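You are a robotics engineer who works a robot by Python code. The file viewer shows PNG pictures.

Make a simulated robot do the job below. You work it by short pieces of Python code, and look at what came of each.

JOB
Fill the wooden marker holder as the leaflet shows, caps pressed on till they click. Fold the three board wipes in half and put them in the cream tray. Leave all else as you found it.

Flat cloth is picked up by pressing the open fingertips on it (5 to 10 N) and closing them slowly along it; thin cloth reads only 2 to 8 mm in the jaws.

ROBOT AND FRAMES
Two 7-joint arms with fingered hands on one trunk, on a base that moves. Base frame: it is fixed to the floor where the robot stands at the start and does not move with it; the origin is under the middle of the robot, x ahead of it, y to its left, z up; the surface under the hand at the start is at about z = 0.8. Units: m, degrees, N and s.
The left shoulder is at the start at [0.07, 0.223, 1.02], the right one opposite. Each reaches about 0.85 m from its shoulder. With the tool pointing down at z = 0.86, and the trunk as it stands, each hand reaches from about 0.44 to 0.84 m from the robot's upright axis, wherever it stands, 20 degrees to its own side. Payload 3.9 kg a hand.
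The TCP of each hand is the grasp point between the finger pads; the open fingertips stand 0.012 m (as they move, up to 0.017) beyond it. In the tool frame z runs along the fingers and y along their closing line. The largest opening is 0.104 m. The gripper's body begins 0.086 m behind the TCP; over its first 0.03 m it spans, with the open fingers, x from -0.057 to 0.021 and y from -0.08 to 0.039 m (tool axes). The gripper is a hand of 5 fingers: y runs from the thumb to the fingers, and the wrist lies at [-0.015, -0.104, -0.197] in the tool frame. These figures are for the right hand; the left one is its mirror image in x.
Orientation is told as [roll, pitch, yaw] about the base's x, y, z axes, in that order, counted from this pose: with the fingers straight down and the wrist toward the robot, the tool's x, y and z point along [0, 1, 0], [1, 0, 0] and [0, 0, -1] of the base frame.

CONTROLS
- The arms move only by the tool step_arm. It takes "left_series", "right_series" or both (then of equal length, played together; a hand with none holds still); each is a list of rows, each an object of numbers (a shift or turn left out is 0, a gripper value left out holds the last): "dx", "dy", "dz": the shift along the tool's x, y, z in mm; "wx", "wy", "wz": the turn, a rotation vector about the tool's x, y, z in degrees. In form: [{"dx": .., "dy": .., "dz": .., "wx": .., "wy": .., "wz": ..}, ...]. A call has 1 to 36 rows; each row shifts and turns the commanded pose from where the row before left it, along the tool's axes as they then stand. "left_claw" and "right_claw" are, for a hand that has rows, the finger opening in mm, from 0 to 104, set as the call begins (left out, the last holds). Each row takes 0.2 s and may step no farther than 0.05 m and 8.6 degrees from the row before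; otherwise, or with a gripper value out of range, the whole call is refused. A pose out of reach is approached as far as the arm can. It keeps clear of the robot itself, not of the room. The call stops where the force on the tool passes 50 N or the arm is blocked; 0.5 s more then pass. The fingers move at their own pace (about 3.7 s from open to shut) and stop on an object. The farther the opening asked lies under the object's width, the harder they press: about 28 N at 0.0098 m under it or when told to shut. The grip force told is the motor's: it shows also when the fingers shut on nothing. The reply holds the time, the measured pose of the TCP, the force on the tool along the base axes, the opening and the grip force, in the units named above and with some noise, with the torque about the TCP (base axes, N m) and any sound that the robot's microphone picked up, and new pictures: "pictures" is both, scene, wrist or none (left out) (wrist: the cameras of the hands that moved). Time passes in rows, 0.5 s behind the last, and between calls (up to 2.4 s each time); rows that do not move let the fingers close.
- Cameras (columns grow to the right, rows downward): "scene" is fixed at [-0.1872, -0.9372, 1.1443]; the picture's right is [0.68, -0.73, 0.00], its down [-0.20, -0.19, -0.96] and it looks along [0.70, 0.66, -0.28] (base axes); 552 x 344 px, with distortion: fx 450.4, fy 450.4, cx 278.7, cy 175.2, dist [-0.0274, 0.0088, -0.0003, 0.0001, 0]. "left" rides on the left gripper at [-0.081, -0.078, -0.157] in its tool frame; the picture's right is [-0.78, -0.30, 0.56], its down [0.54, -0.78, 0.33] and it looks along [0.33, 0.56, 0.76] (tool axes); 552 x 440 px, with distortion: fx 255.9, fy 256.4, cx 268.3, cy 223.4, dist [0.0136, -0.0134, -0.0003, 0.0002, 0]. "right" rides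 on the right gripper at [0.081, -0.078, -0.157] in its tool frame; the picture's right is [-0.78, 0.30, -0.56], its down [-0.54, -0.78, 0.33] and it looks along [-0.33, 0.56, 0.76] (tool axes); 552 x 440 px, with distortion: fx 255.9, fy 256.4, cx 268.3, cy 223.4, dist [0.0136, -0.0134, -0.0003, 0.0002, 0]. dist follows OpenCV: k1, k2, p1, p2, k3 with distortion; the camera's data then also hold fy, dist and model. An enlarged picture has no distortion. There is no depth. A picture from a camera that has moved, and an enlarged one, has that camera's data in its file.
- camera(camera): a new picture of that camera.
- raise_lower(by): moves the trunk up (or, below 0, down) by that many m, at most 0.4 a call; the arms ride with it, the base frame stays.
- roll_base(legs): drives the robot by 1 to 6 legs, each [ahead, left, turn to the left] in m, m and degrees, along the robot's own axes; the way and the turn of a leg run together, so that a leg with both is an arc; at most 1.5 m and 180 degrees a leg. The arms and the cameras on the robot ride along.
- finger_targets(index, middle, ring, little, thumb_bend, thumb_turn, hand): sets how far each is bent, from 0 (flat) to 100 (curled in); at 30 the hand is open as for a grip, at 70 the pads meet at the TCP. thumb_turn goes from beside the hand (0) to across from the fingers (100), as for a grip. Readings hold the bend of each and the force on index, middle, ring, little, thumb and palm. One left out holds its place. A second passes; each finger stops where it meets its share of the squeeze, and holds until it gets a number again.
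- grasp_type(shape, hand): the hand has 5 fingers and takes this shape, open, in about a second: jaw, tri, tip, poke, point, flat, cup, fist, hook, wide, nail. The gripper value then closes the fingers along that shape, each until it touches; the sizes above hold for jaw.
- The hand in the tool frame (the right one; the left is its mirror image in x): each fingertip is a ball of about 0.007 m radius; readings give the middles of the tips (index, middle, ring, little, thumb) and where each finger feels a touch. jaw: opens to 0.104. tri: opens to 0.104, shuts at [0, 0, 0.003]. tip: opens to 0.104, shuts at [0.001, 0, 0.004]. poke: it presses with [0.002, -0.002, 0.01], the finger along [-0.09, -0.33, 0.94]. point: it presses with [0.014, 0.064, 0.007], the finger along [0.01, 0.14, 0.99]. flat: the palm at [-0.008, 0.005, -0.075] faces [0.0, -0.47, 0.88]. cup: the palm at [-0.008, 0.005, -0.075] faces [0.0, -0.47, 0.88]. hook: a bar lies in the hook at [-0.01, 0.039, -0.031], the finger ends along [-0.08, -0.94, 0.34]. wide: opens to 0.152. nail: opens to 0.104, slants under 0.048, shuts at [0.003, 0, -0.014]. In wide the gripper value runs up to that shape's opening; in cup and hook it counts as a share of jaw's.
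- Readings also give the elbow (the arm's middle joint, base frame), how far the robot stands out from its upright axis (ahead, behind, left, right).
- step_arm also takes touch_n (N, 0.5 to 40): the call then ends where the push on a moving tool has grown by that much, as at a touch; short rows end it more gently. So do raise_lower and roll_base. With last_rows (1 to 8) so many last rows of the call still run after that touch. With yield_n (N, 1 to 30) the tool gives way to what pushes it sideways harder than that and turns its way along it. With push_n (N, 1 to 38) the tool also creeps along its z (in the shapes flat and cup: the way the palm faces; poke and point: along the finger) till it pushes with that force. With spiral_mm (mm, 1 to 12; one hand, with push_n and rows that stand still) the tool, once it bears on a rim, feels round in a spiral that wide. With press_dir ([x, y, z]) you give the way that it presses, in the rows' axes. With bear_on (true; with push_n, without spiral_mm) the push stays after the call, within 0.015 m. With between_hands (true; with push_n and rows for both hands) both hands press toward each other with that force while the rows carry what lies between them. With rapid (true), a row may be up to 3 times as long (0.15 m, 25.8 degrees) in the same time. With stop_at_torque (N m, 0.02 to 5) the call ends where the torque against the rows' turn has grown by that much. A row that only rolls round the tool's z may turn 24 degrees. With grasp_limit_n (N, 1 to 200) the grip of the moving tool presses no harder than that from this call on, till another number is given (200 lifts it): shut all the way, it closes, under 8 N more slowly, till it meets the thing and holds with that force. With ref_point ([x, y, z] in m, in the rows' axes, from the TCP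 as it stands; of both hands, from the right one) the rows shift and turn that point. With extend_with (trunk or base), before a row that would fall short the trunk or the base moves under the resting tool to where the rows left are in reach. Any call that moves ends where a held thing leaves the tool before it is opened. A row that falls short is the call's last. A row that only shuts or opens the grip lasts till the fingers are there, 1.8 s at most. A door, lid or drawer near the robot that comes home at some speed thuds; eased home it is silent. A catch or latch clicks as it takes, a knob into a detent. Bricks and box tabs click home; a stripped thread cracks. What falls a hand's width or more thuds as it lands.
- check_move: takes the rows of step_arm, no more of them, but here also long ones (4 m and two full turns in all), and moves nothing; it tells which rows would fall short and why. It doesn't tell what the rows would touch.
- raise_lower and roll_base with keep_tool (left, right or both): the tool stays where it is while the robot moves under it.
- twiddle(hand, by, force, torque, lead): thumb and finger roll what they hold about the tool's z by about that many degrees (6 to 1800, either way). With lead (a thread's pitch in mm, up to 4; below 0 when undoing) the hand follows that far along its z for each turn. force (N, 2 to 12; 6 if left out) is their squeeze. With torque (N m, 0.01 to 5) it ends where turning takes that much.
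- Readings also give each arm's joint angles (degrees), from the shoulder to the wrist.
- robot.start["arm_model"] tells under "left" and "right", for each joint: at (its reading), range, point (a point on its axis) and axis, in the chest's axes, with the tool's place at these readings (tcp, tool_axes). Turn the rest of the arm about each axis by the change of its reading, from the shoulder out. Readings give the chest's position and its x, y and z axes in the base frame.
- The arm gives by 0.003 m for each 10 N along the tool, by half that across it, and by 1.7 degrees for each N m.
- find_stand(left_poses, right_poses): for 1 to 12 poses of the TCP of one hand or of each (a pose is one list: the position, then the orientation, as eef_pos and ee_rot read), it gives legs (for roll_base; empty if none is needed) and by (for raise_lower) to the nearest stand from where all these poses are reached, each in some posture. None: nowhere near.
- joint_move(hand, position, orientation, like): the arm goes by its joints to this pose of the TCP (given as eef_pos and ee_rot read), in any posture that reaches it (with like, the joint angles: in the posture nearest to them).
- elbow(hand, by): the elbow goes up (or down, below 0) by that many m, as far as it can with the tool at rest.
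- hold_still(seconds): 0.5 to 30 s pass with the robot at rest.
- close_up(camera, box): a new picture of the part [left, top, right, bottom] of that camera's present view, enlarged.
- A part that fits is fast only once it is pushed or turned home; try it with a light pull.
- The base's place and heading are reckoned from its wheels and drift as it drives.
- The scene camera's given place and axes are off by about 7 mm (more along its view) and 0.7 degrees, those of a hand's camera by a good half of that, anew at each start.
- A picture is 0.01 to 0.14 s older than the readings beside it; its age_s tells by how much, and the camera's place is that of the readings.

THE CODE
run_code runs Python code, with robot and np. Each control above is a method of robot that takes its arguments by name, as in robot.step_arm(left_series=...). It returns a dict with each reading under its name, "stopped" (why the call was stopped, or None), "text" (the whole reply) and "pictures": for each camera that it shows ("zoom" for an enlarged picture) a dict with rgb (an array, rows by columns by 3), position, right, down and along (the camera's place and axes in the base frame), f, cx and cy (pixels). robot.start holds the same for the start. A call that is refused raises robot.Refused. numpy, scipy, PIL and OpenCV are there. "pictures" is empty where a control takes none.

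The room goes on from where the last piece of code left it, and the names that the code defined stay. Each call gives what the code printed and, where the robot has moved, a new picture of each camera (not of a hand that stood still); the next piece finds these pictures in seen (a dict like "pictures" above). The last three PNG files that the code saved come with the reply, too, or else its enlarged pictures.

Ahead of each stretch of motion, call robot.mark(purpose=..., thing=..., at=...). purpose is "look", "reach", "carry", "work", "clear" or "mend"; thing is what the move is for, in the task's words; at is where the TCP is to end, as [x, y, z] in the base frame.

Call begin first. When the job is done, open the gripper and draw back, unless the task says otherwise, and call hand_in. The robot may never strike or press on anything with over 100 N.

Request:
begin()

```text
The code runs in /workdir/runs/start0.
time: 0.0
left_eef_pos: [0.4319, 0.0667, 1.0157]
left_ee_rot: [0.0, 0.1, 0.1]
left_ft_force: [0.0, 0.0, 0.0]
left_wrist_torque: [0.0, 0.0, 0.0]
left_gripper_width: 0.1038
left_gripper_force: 0.0
left_shape: jaw
left_bend: [30.0, 30.0, 30.0, 30.0, 30.0, 97.0]
left_finger forces: [0.1, 0.0, 0.0, 0.0, 0.0, 0.0]
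left_fingertips: [[-0.0065, 0.0578, 0.0029], [0.0111, 0.0587, 0.0037], [0.028, 0.0596, 0.0002], [0.0435, 0.0573, -0.0187], [-0.0004, -0.0594, 0.0023]]
left_joint angles: [131.0, 32.2, -81.0, 119.8, 86.4, -97.5, 86.9]
left_elbow: [0.32, 0.381, 1.162]
right_eef_pos: [0.413, -0.2884, 0.9583]
right_ee_rot: [0.1, 0.1, 0.1]
right_ft_force: [0.0, 0.0, 0.0]
right_wrist_torque: [0.0, 0.0, 0.0]
right_gripper_width: 0.1038
right_gripper_force: 0.2
right_shape: jaw
right_bend: [30.0, 30.0, 30.0, 30.0, 30.0, 97.0]
right_finger forces: [0.0, 0.0, 0.0, 0.0, 0.0, 0.1]
right_fingertips: [[0.0056, 0.0585, 0.0036], [-0.0115, 0.0595, 0.0041], [-0.028, 0.059, -0.0001], [-0.0431, 0.0572, -0.0194], [0.0007, -0.0594, 0.0024]]
right_joint angles: [12.9, 118.3, 18.3, 133.6, 93.1, -59.4, 56.0]
right_elbow: [0.086, -0.509, 1.181]
trunk travel left (down, up): [-0.148, 0.243]
robot x, y, heading: [-0.0007, -0.0011, 0.0]
stands out: [0.51, 0.43, 0.45, 0.59]
chest position: [0.0317, -0.001, 1.0277]
chest axes: [[0.9777, 0.0002, -0.2098], [0.0, 1.0, 0.001], [0.2098, -0.001, 0.9777]]
at 0 s; pictures: scene, right, left
```

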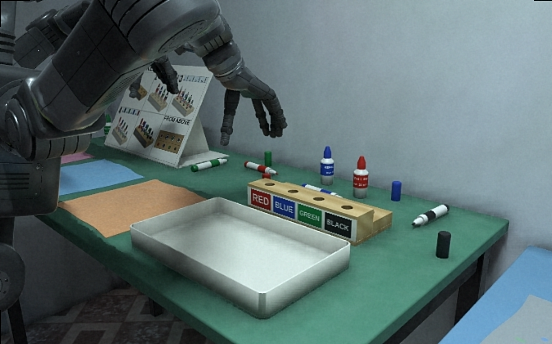

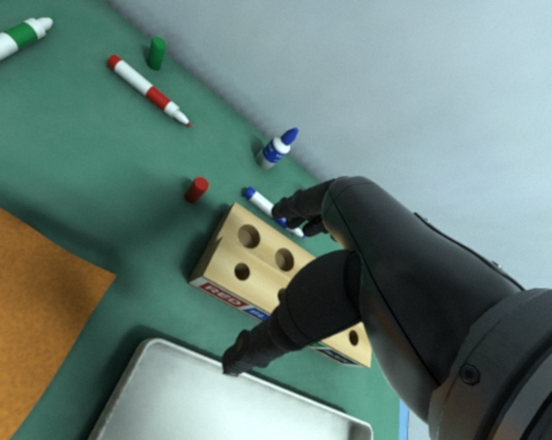

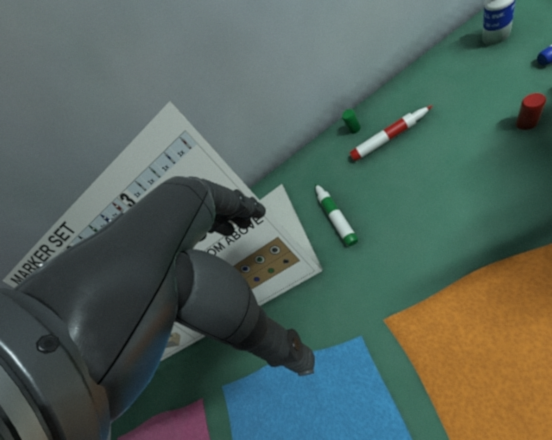

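```python
r=robot.close_up(camera="scene", box=[100,55,220,175])
r=robot.close_up(camera="scene", box=[180,125,330,225])
r=robot.close_up(camera="scene", box=[300,130,480,270])
print(robot.start.keys())
print(robot.start["arm_model"])
for k,v in robot.start['pictures'].items():
    print(k,{a:b for a,b in v.items() if a!='rgb'})
```

```text
dict_keys(['stopped', 'text', 'time', 'left_eef_pos', 'left_ee_rot', 'left_ft_force', 'left_wrist_torque', 'left_gripper_width', 'left_gripper_force', 'left_shape', 'left_bend', 'left_finger forces', 'left_fingertips', 'left_joint angles', 'left_elbow', 'right_eef_pos', 'right_ee_rot', 'right_ft_force', 'right_wrist_torque', 'right_gripper_width', 'right_gripper_force', 'right_shape', 'right_bend', 'right_finger forces', 'right_fingertips', 'right_joint angles', 'right_elbow', 'trunk travel left (down, up)', 'robot x, y, heading', 'stands out', 'chest position', 'chest axes', 'pictures', 'arm_model'])
{'left': {'at': [130.95, 32.24, -80.99, 119.84, 86.39, -97.45, 86.91], 'range': [[-66.0, 170.0], [-23.0, 147.0], [-147.0, 147.0], [2.0, 144.0], [-164.0, 164.0], [-115.0, 115.0], [-172.0, 172.0]], 'point': [[0.0387, 0.1545, 0.0003], [0.0387, 0.224, 0.0002], [0.1014, 0.2765, 0.0547], [0.2537, 0.3822, 0.1912], [0.2617, 0.2874, 0.2178], [0.2489, 0.0838, 0.2439], [0.2905, 0.0838, 0.2079]], 'axis': [[-0.0002, -1.0, 0.001], [-0.6563, 0.0009, 0.7545], [-0.6382, -0.5339, -0.5546], [0.7113, -0.1333, -0.6902], [0.0621, 0.9899, -0.1272], [-0.654, -0.0559, -0.7545], [-0.7557, 0.0005, 0.655]], 'slides': [False, False, False, False, False, False, False], 'tcp': [0.3923, 0.0687, 0.0729], 'tool_axes': [[-0.001, 1.0, -0.0019], [0.9778, 0.0013, 0.2093], [0.2093, -0.0017, -0.9778]]}, 'right': {'at': [12.9, 118.27, 18.35, 133.64, 93.06, -59.43, 56.01], 'range':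 [[-66.0, 170.0], [-23.0, 147.0], [-147.0, 147.0], [2.0, 144.0], [-164.0, 164.0], [-115.0, 115.0], [-172.0, 172.0]], 'point': [[0.0386, -0.1525, 0.0006], [0.0386, -0.2221, 0.0006], [0.0281, -0.3086, 0.0461], [0.021, -0.5074, 0.1618], [0.0989, -0.4489, 0.1781], [0.2424, -0.3017, 0.1844], [0.284, -0.3017, 0.1484]], 'axis': [[-0.0002, -1.0, 0.001], [-0.9745, 0.0, -0.2245], [-0.1065, -0.8803, 0.4624], [-0.4943, 0.4504, 0.7435], [0.6979, 0.7156, 0.0305], [0.5439, -0.5572, 0.6274], [0.7562, 0.0013, -0.6544]], 'slides': [False, False, False, False, False, False, False], 'tcp': [0.3859, -0.2865, 0.0135], 'tool_axes': [[-0.0024, 1.0, -0.0008], [0.9777, 0.0025, 0.2101], [0.2101, -0.0003, -0.9777]]}}
scene {'position': array([-0.1872, -0.9372,  1.1443]), 'right': array([ 0.6826, -0.7308,  0.    ]), 'down': array([-0.2047, -0.1912, -0.96  ]), 'along': array([ 0.7015,  0.6553, -0.2801]), 'f': 450.4, 'cx': 278.7, 'cy': 175.2, 'fy': 450.4, 'dist': array([-0.0274,  0.0088, -0.0003,  0.0001,  0.    ]), 'model': 'radial', 'age_s': 0.083}
right {'position': array([ 0.3346, -0.2072,  1.1153]), 'right': array([ 0.2987, -0.7753,  0.5565]), 'down': array([-0.7754, -0.5372, -0.3321]), 'along': array([ 0.5564, -0.3323, -0.7616]), 'f': 255.9, 'cx': 268.3, 'cy': 223.4, 'fy': 256.4, 'dist': array([ 0.0136, -0.0134, -0.0003,  0.0002,  0.    ]), 'model': 'radial', 'age_s': 0.027}
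left {'position': array([ 0.3537, -0.015 ,  1.1725]), 'right': array([-0.2952, -0.7775, -0.5554]), 'down': array([-0.7782,  0.5329, -0.3323]), 'along': array([ 0.5544,  0.334 , -0.7623]), 'f': 255.9, 'cx': 268.3, 'cy': 223.4, 'fy': 256.4, 'dist': array([ 0.0136, -0.0134, -0.0003,  0.0002,  0.    ]), 'model': 'radial', 'age_s': 0.045}
at 0 s; pictures: 002_zoom.png, 003_zoom.png, 004_zoom.png
```

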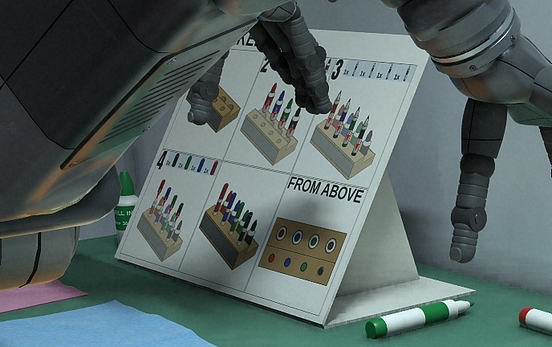

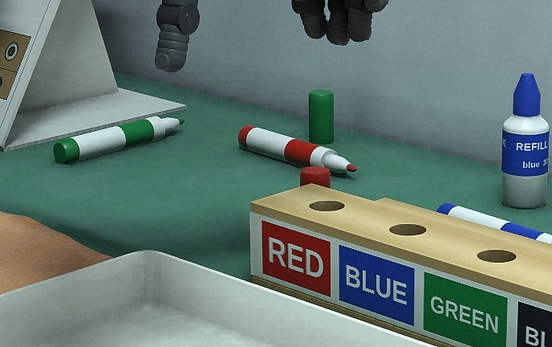

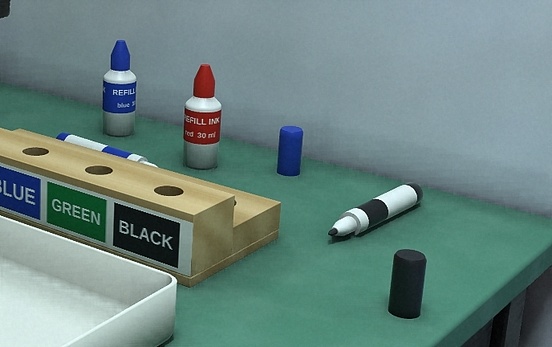

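```python
from PIL import Image
def save(p,name,scale=1):
    im=Image.fromarray(p['rgb'])
    if scale!=1: im=im.resize((int(im.width*scale),int(im.height*scale)),Image.LANCZOS)
    im.save(name)
r=robot.close_up(camera="scene", box=[135,60,200,125]); save(r['pictures']['zoom'],'a.png',2)
r=robot.close_up(camera="scene", box=[115,105,190,170]); save(r['pictures']['zoom'],'b.png',2)
r=robot.close_up(camera="left", box=[0,90,330,350]); save(r['pictures']['zoom'],'c.png',2)
```

```text
at 0 s; pictures: a.png, b.png, c.png
```

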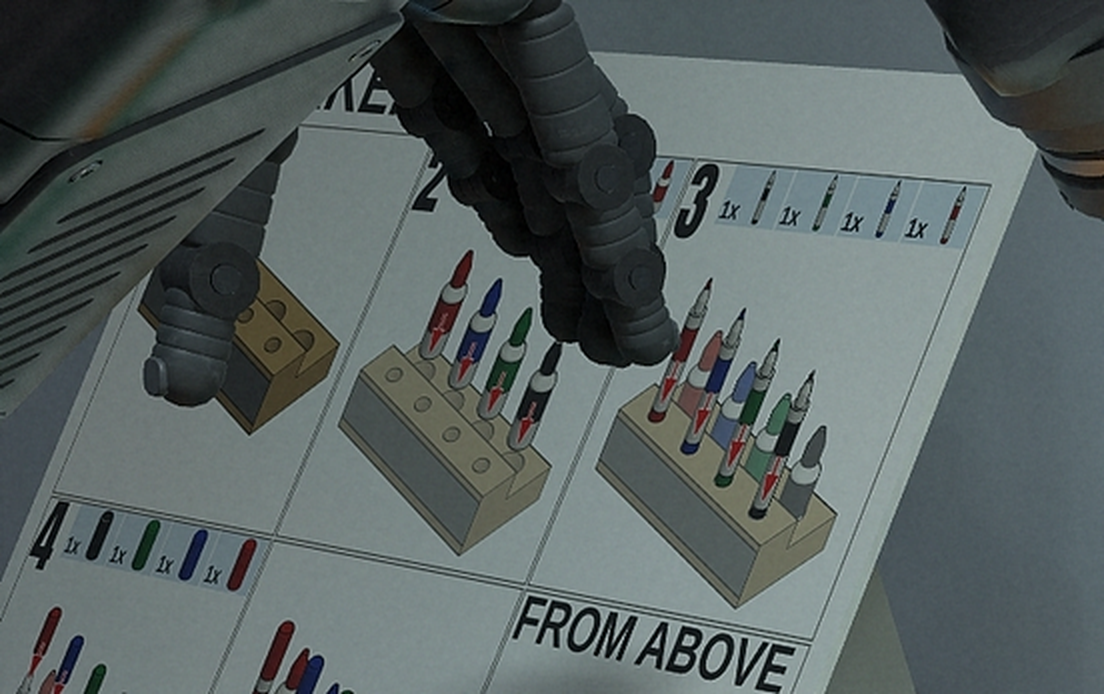

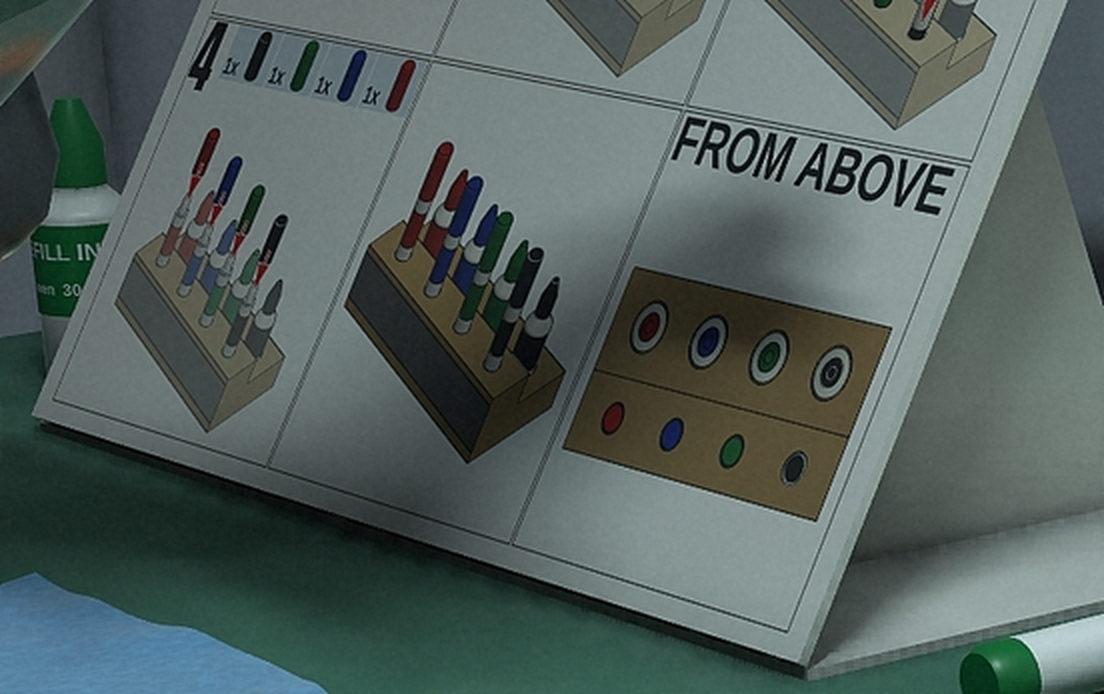

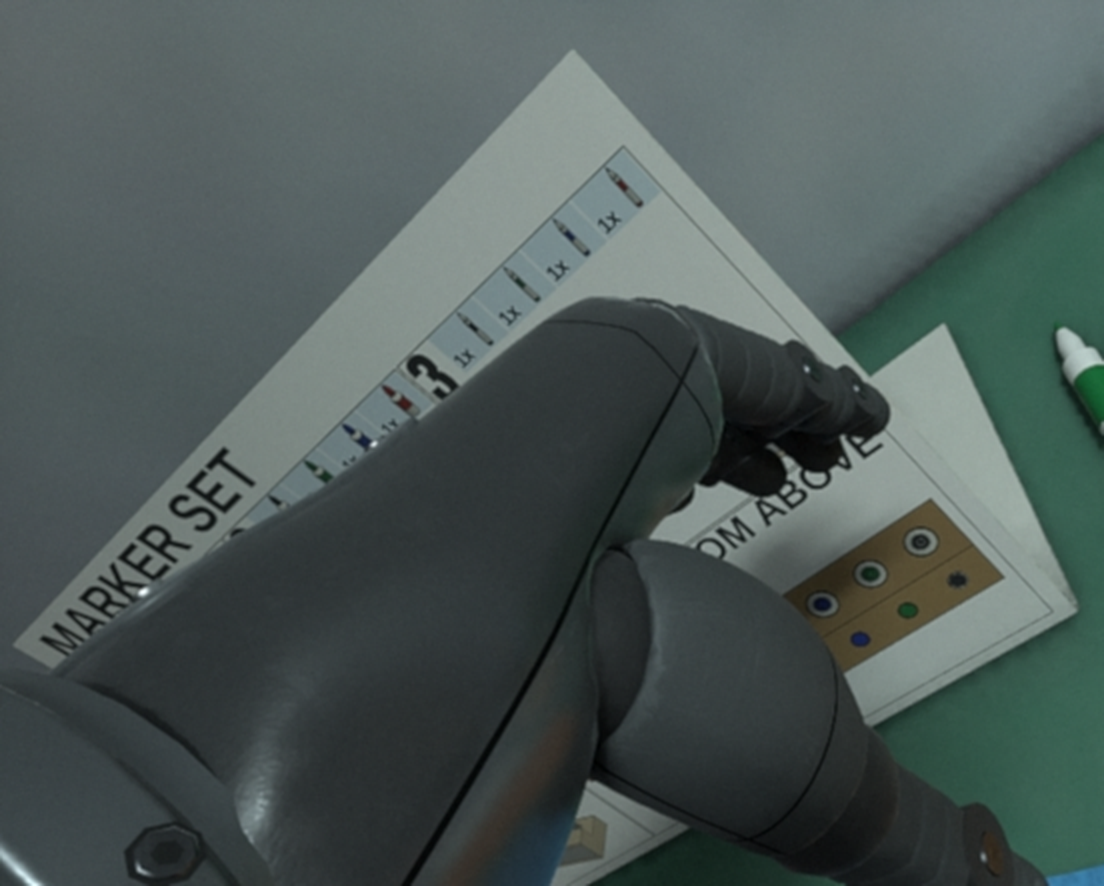

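```python
import cv2
from scipy.spatial.transform import Rotation as Rot
def ray(p,u,v):
    K=np.array([[p['f'],0,p['cx']],[0,p.get('fy',p['f']),p['cy']],[0,0,1]])
    d=p.get('dist',None)
    if d is None: d=np.zeros(5)
    x,y=cv2.undistortPoints(np.array([[[u,v]]],float),K,np.array(d,float))[0,0]
    r=np.array(p['right'])*x+np.array(p['down'])*y+np.array(p['along'])
    return np.array(p['position'],float),r/np.linalg.norm(r)
def onz(p,u,v,z=0.8):
    o,r=ray(p,u,v); return o+r*(z-o[2])/r[2]
def proj(p,X):
    X=np.atleast_2d(np.array(X,float))-p['position']
    c=np.stack([X@p['right'],X@p['down'],X@p['along']],1)
    K=np.array([[p['f'],0,p['cx']],[0,p.get('fy',p['f']),p['cy']],[0,0,1]])
    d=p.get('dist',None)
    if d is None: d=np.zeros(5)
    return cv2.projectPoints(c,np.zeros(3),np.zeros(3),K,np.array(d,float))[0][:,0]
def tri(*obs):
    A=np.zeros((3,3));b=np.zeros(3);R=[]
    for p,u,v in obs:
        o,r=ray(p,u,v);M=np.eye(3)-np.outer(r,r);A+=M;b+=M@o;R.append((o,M))
    X=np.linalg.solve(A,b)
    return X,[round(float(np.linalg.norm(M@(X-o)))*1000,1) for o,M in R]
np.set_printoptions(precision=4,suppress=True,linewidth=160)
S0=robot.start['pictures']
r=robot.close_up(camera="scene", box=[0,90,130,230]); save(r['pictures']['zoom'],'a.png',2)
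print({a:b for a,b in r['pictures']['zoom'].items() if a!='rgb'}, r['pictures']['zoom']['rgb'].shape)
save(S0['right'],'b.png',2); save(S0['left'],'c.png',2)
```

```text
{'position': array([-0.1872, -0.9372,  1.1443]), 'right': array([ 0.6826, -0.7308,  0.    ]), 'down': array([-0.2047, -0.1912, -0.96  ]), 'along': array([ 0.7015,  0.6553, -0.2801]), 'f': 1104.1, 'cx': 691.1, 'cy': 210.7, 'age_s': 0.083} (347, 552, 3)
at 0 s; pictures: a.png, b.png, c.png
```

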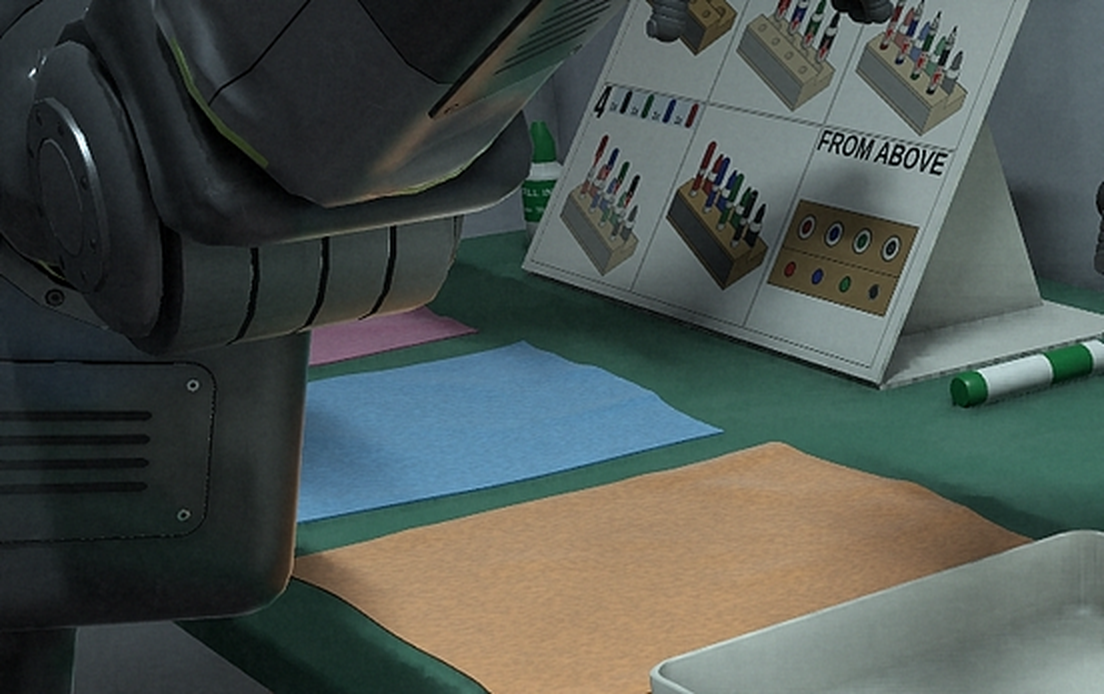

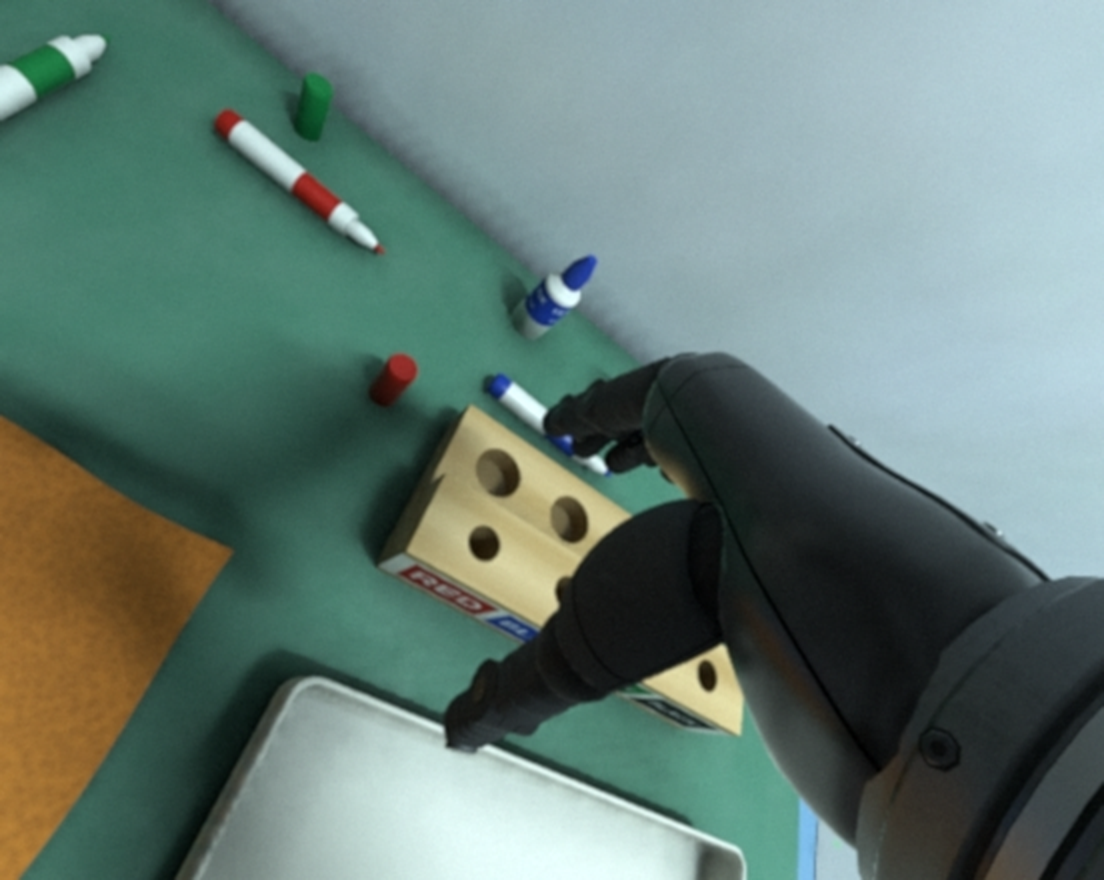

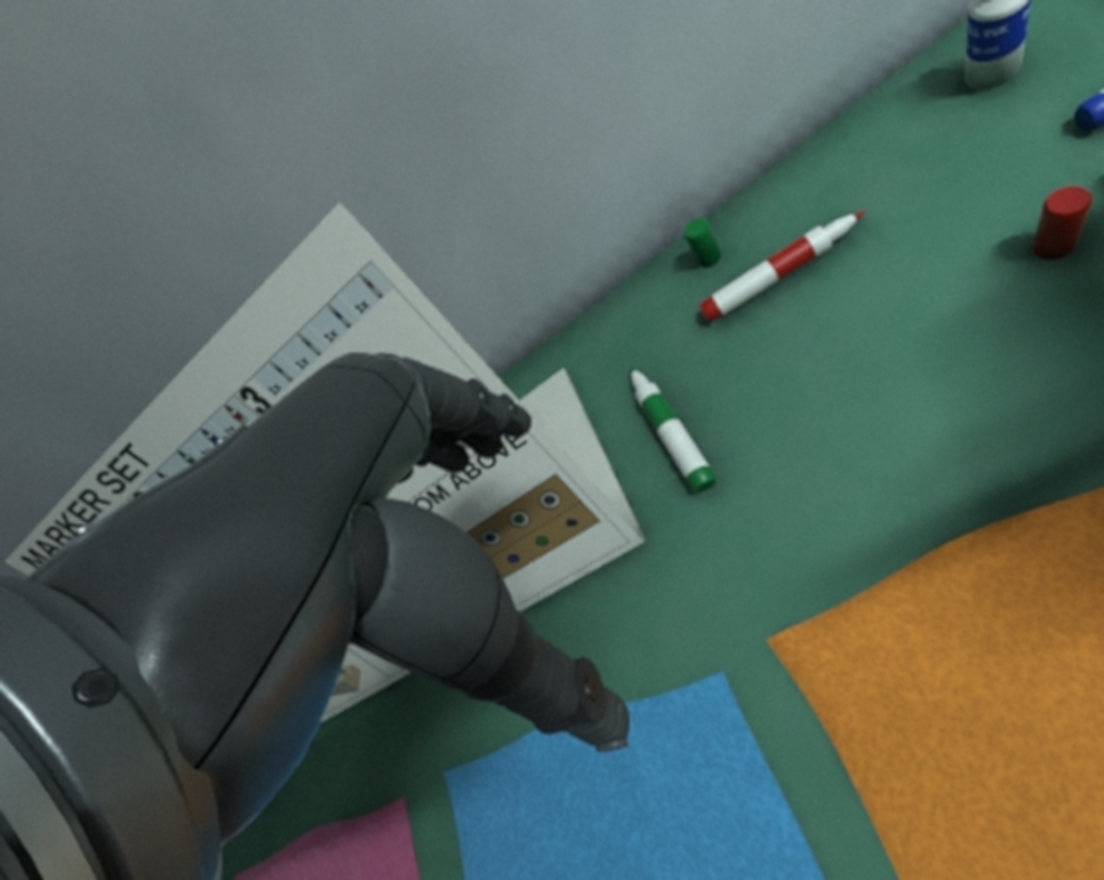

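```python
def ortho(p,xr=(0.15,0.85),yr=(-0.75,0.75),z=0.8,res=0.00125,grid=0.05):
    xs=np.arange(xr[1],xr[0],-res); ys=np.arange(yr[1],yr[0],-res)
    Y,X=np.meshgrid(ys,xs)
    P=np.stack([X,Y,np.full_like(X,z)],-1).reshape(-1,3)-p['position']
    c=np.stack([P@p['right'],P@p['down'],P@p['along']],1)
    x=c[:,0]/c[:,2];y=c[:,1]/c[:,2];r2=x*x+y*y
    d=p.get('dist',None)
    if d is None: d=np.zeros(5)
    k=1+d[0]*r2+d[1]*r2*r2
    xd=x*k+2*d[2]*x*y+d[3]*(r2+2*x*x); yd=y*k+d[2]*(r2+2*y*y)+2*d[3]*x*y
    u=xd*p['f']+p['cx'];v=yd*p.get('fy',p['f'])+p['cy']
    bad=(c[:,2]<0.02)|(r2>3)
    u[bad]=-10;v[bad]=-10
    im=cv2.remap(p['rgb'],u.reshape(X.shape).astype('f4'),v.reshape(X.shape).astype('f4'),cv2.INTER_CUBIC)
    im=np.ascontiguousarray(im)
    if grid:
        ov=im.copy()
        for gx in np.arange(np.ceil(xr[0]/grid)*grid,xr[1],grid):
            i=int(round((xr[1]-gx)/res)); cv2.line(ov,(0,i),(im.shape[1],i),(255,255,0),1)
        for gy in np.arange(np.ceil(yr[0]/grid)*grid,yr[1],grid):
            j=int(round((yr[1]-gy)/res)); cv2.line(ov,(j,0),(j,im.shape[0]),(255,255,0),1)
        im=cv2.addWeighted(ov,0.3,im,0.7,0)
        for gx in np.arange(np.ceil(xr[0]/grid)*grid,xr[1],grid):
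            i=int(round((xr[1]-gx)/res)); cv2.putText(im,'%.2f'%gx,(0,i-2),0,0.35,(255,255,0),1)
        for gy in np.arange(np.ceil(yr[0]/grid)*grid,yr[1],grid):
            j=int(round((yr[1]-gy)/res)); cv2.putText(im,'%.2f'%gy,(j-14,10),0,0.33,(255,255,0),1)
    return im
for k,n in zip(['scene','right','left'],'abc'):
    Image.fromarray(ortho(S0[k])).save(n+'.png')
Rr,L,Sc=S0['right'],S0['left'],S0['scene']
print('red tip',tri((Rr,383/2,251/2),(L,863/2,213/2),(Sc,180+357*(150/552*0+1/3.47)-4.5,125+169/3.47)))
print('red tip',tri((Rr,383/2,251/2),(L,863/2,213/2)))
print('red cap top',tri((Rr,402/2,367/2),(L,1070/2,200/2)))
print('green cap top',tri((Rr,317/2,85/2),(L,697/2,228/2)))
print('red end',tri((Rr,222/2,120/2),(L,706/2,313/2)))
```

```text
red tip (array([ 0.6255, -0.1682,  0.8154]), [4.2, 5.1, 8.9])
red tip (array([ 0.6264, -0.1671,  0.8079]), [0.3, 0.3])
red cap top (array([ 0.5276, -0.2219,  0.8401]), [0.6, 0.6])
green cap top (array([ 0.6853, -0.0716,  0.8398]), [0.4, 0.4])
red end (array([ 0.6322, -0.0409,  0.8092]), [0.3, 0.3])
at 0 s; pictures: a.png, b.png, c.png
```

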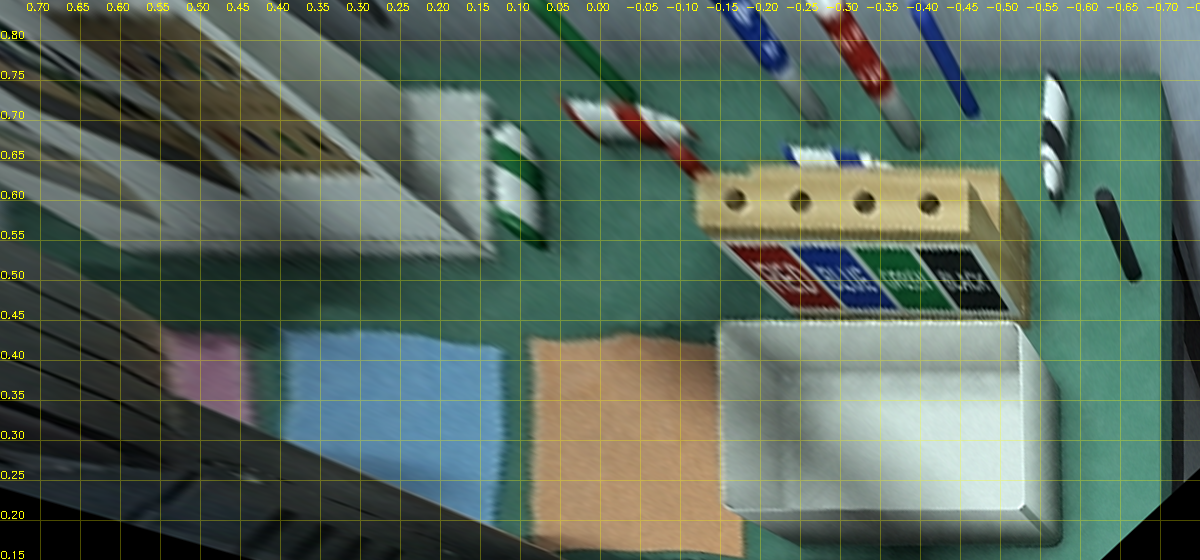

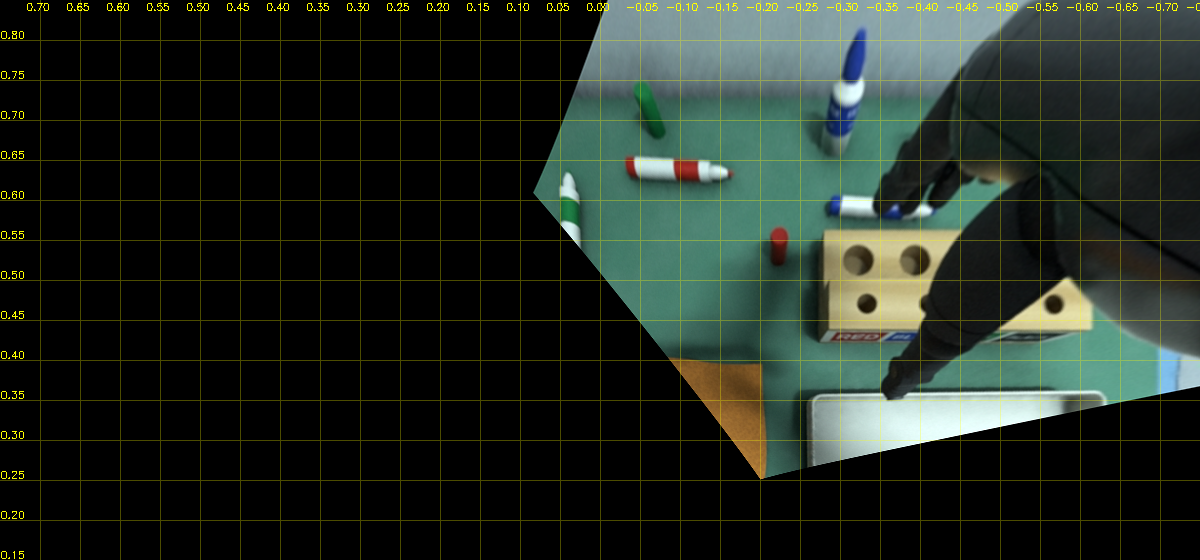

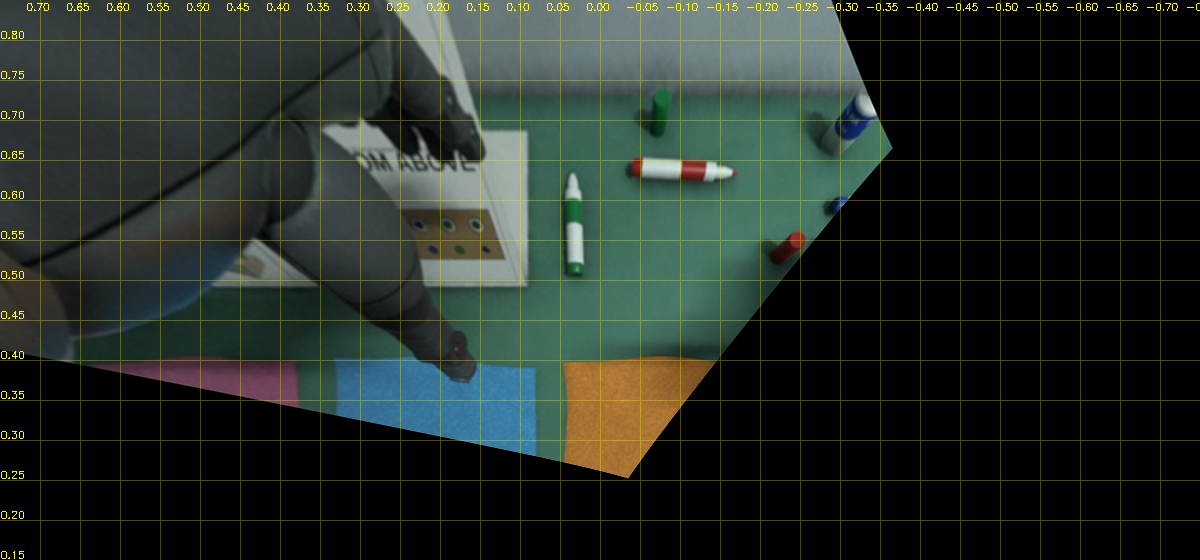

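```python
def zoom(cam,box,name=None,scale=2):
    p=robot.close_up(camera=cam,box=[int(b) for b in box])['pictures']['zoom']
    if name: save(p,name,scale)
    return p
def U(p,u,v,s=2): # pixel in the saved, scaled picture -> observation
    return (p,(u+0.5)/s-0.5,(v+0.5)/s-0.5)
zr1=zoom('right',[175,165,325,315],'a.png')
zr2=zoom('right',[90,20,320,210],'b.png')
zs1=zoom('scene',[420,220,552,344],'c.png')
```

```text
at 0 s; pictures: a.png, b.png, c.png
```

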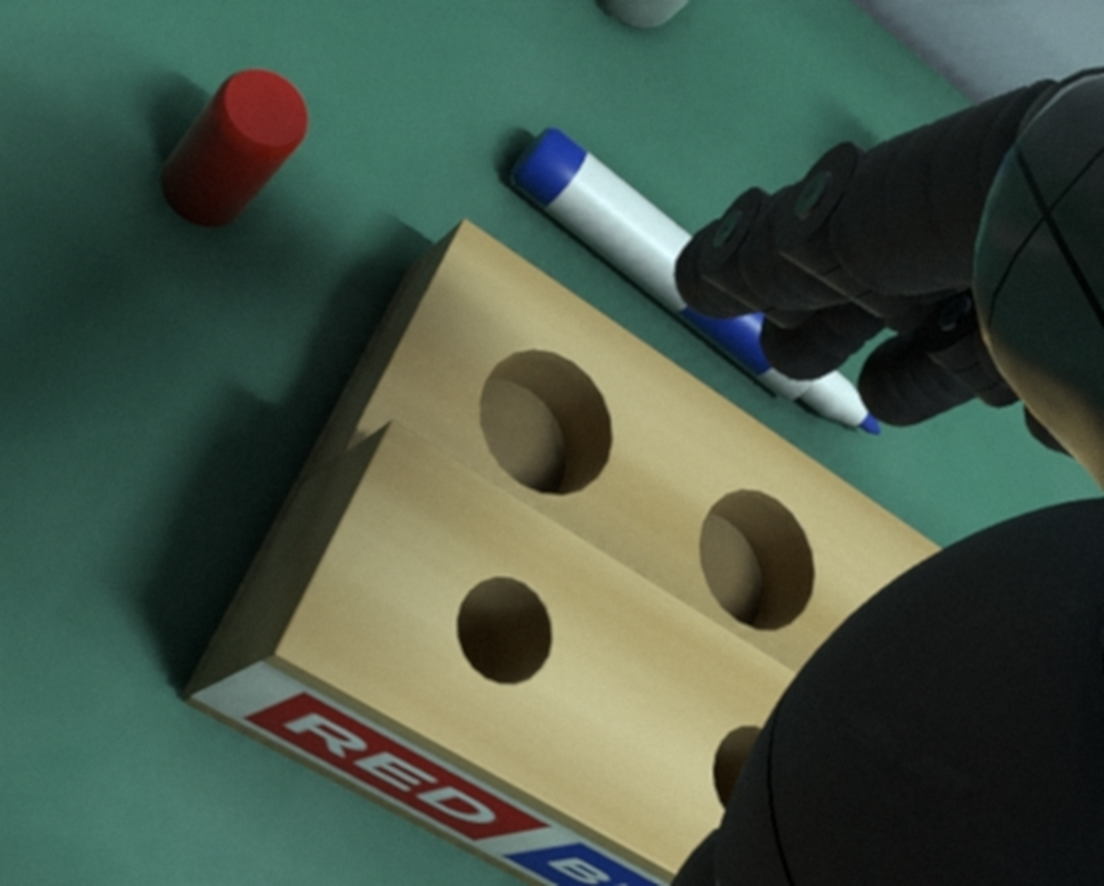

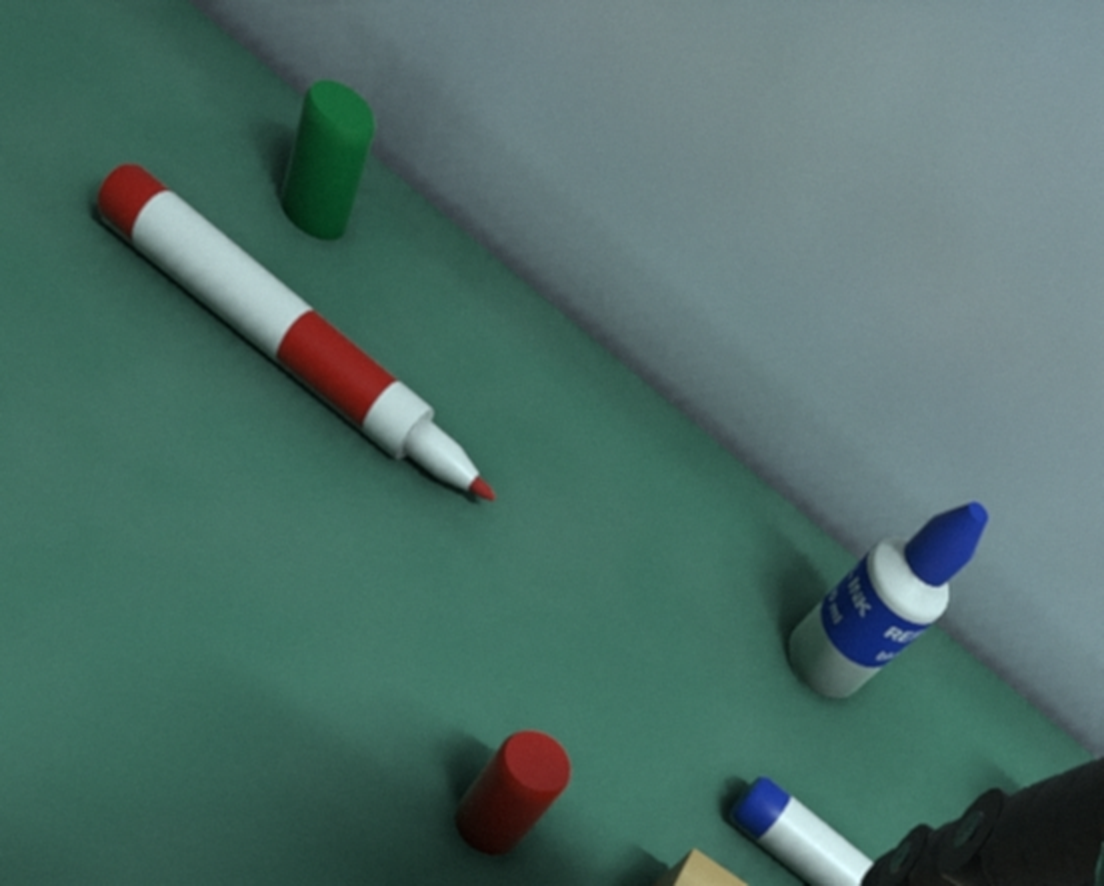

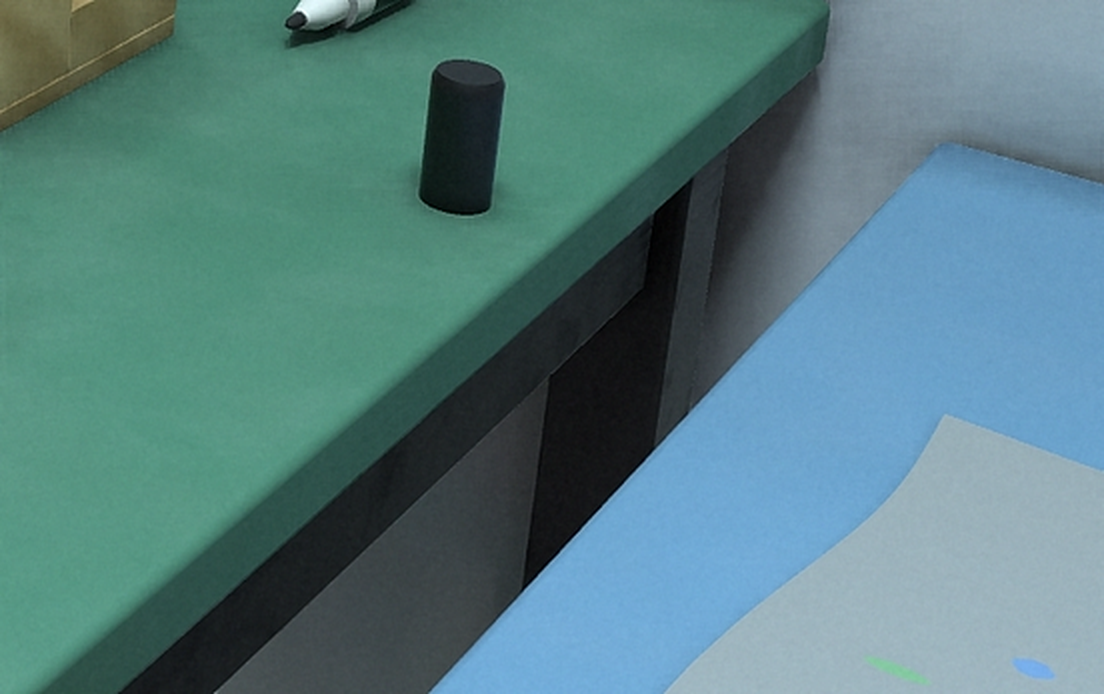

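```python
zl1=zoom('left',[300,0,552,200],'a.png')
zs2=zoom('scene',[235,140,345,215],'b.png')
zs3=zoom('scene',[330,150,460,262],'c.png')
```

```text
at 0 s; pictures: a.png, b.png, c.png
```

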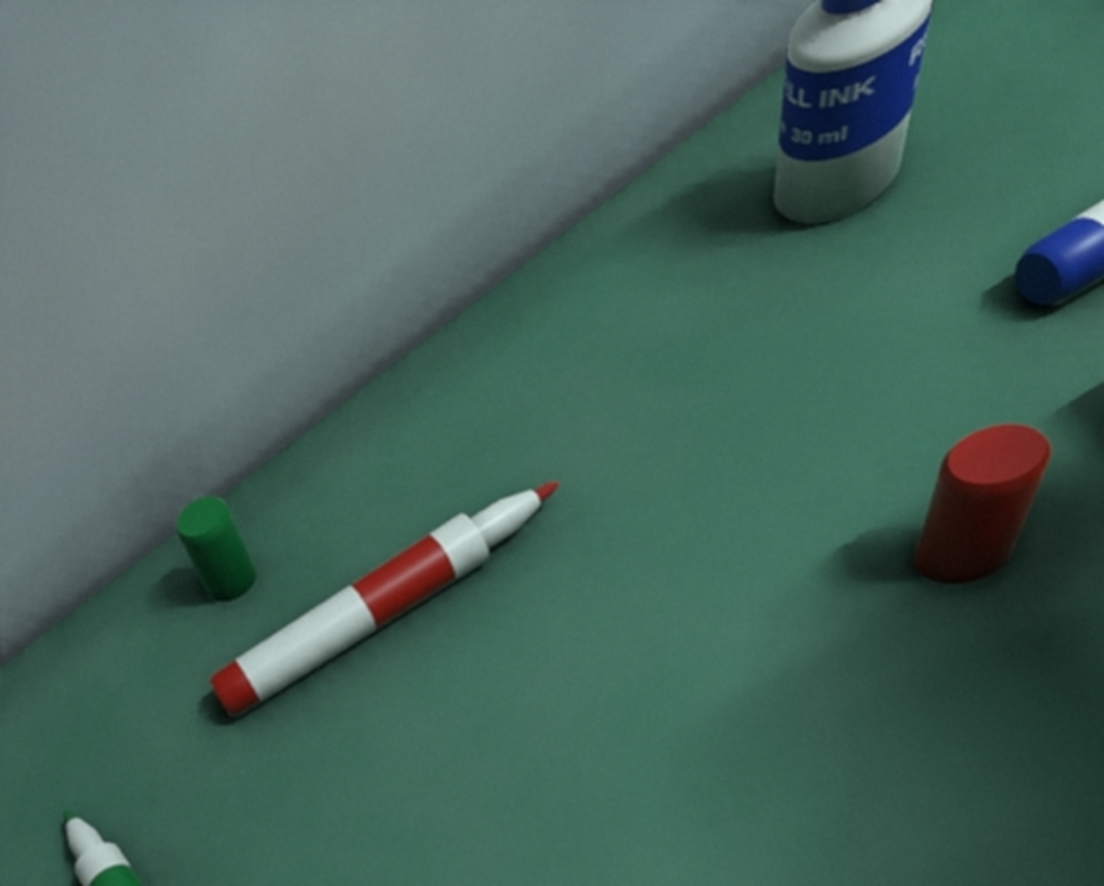

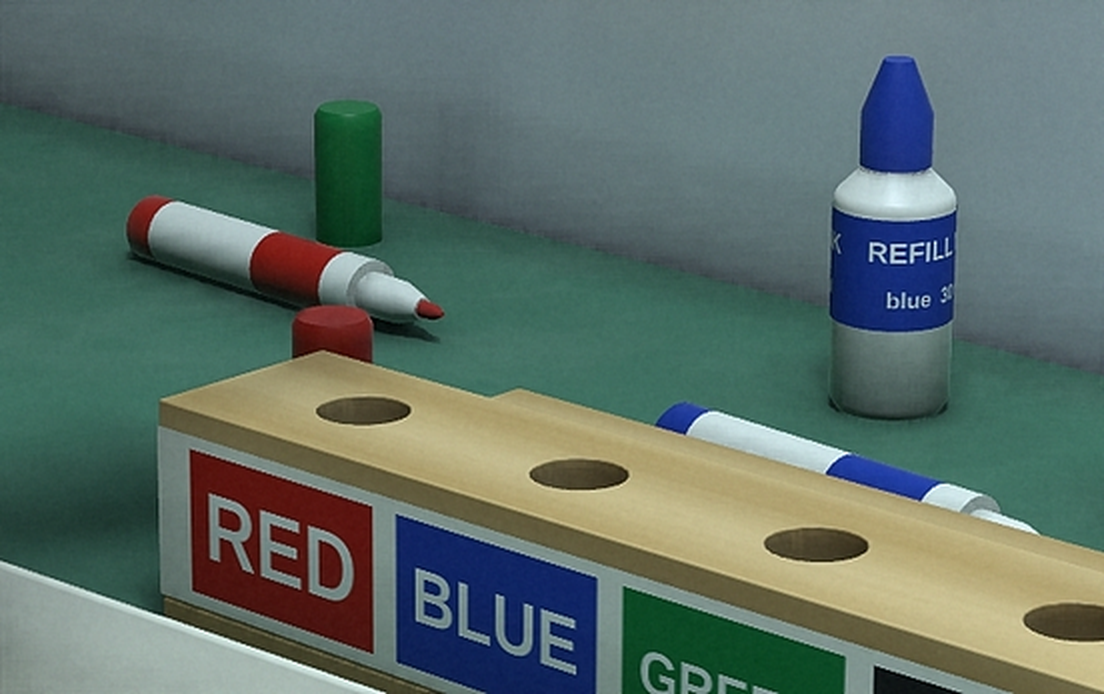

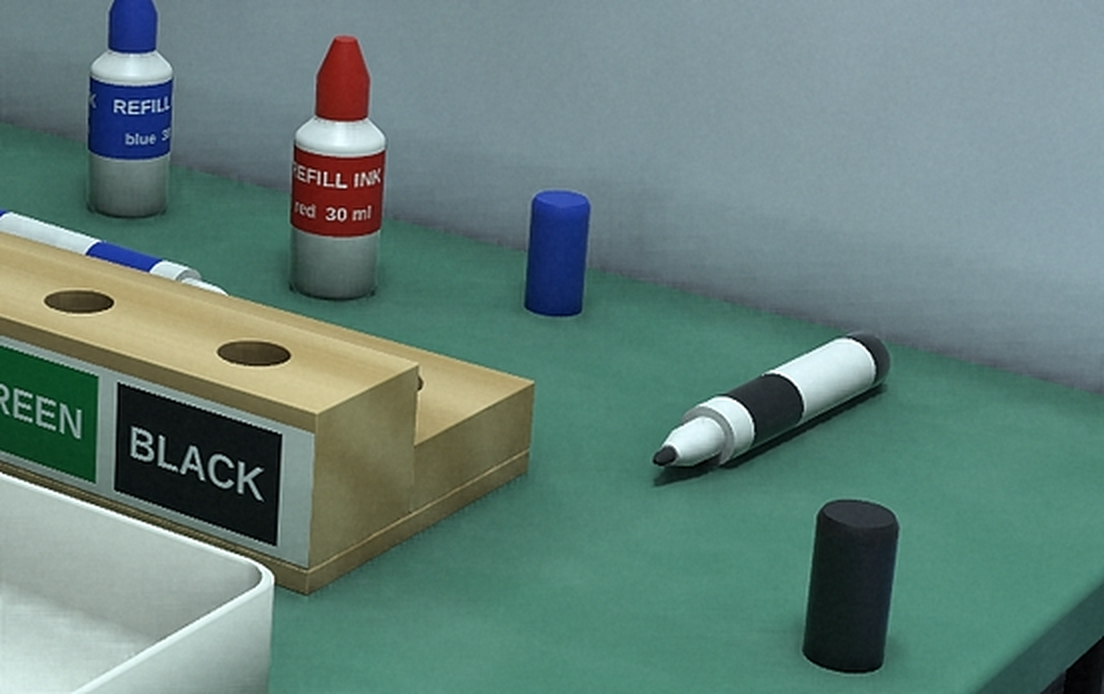

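```python
zl2=zoom('left',[190,160,460,420],'a.png')
zs4=zoom('scene',[80,135,240,205],'b.png')
zr3=zoom('right',[280,290,400,400],'c.png')
```

```text
at 0 s; pictures: a.png, b.png, c.png
```

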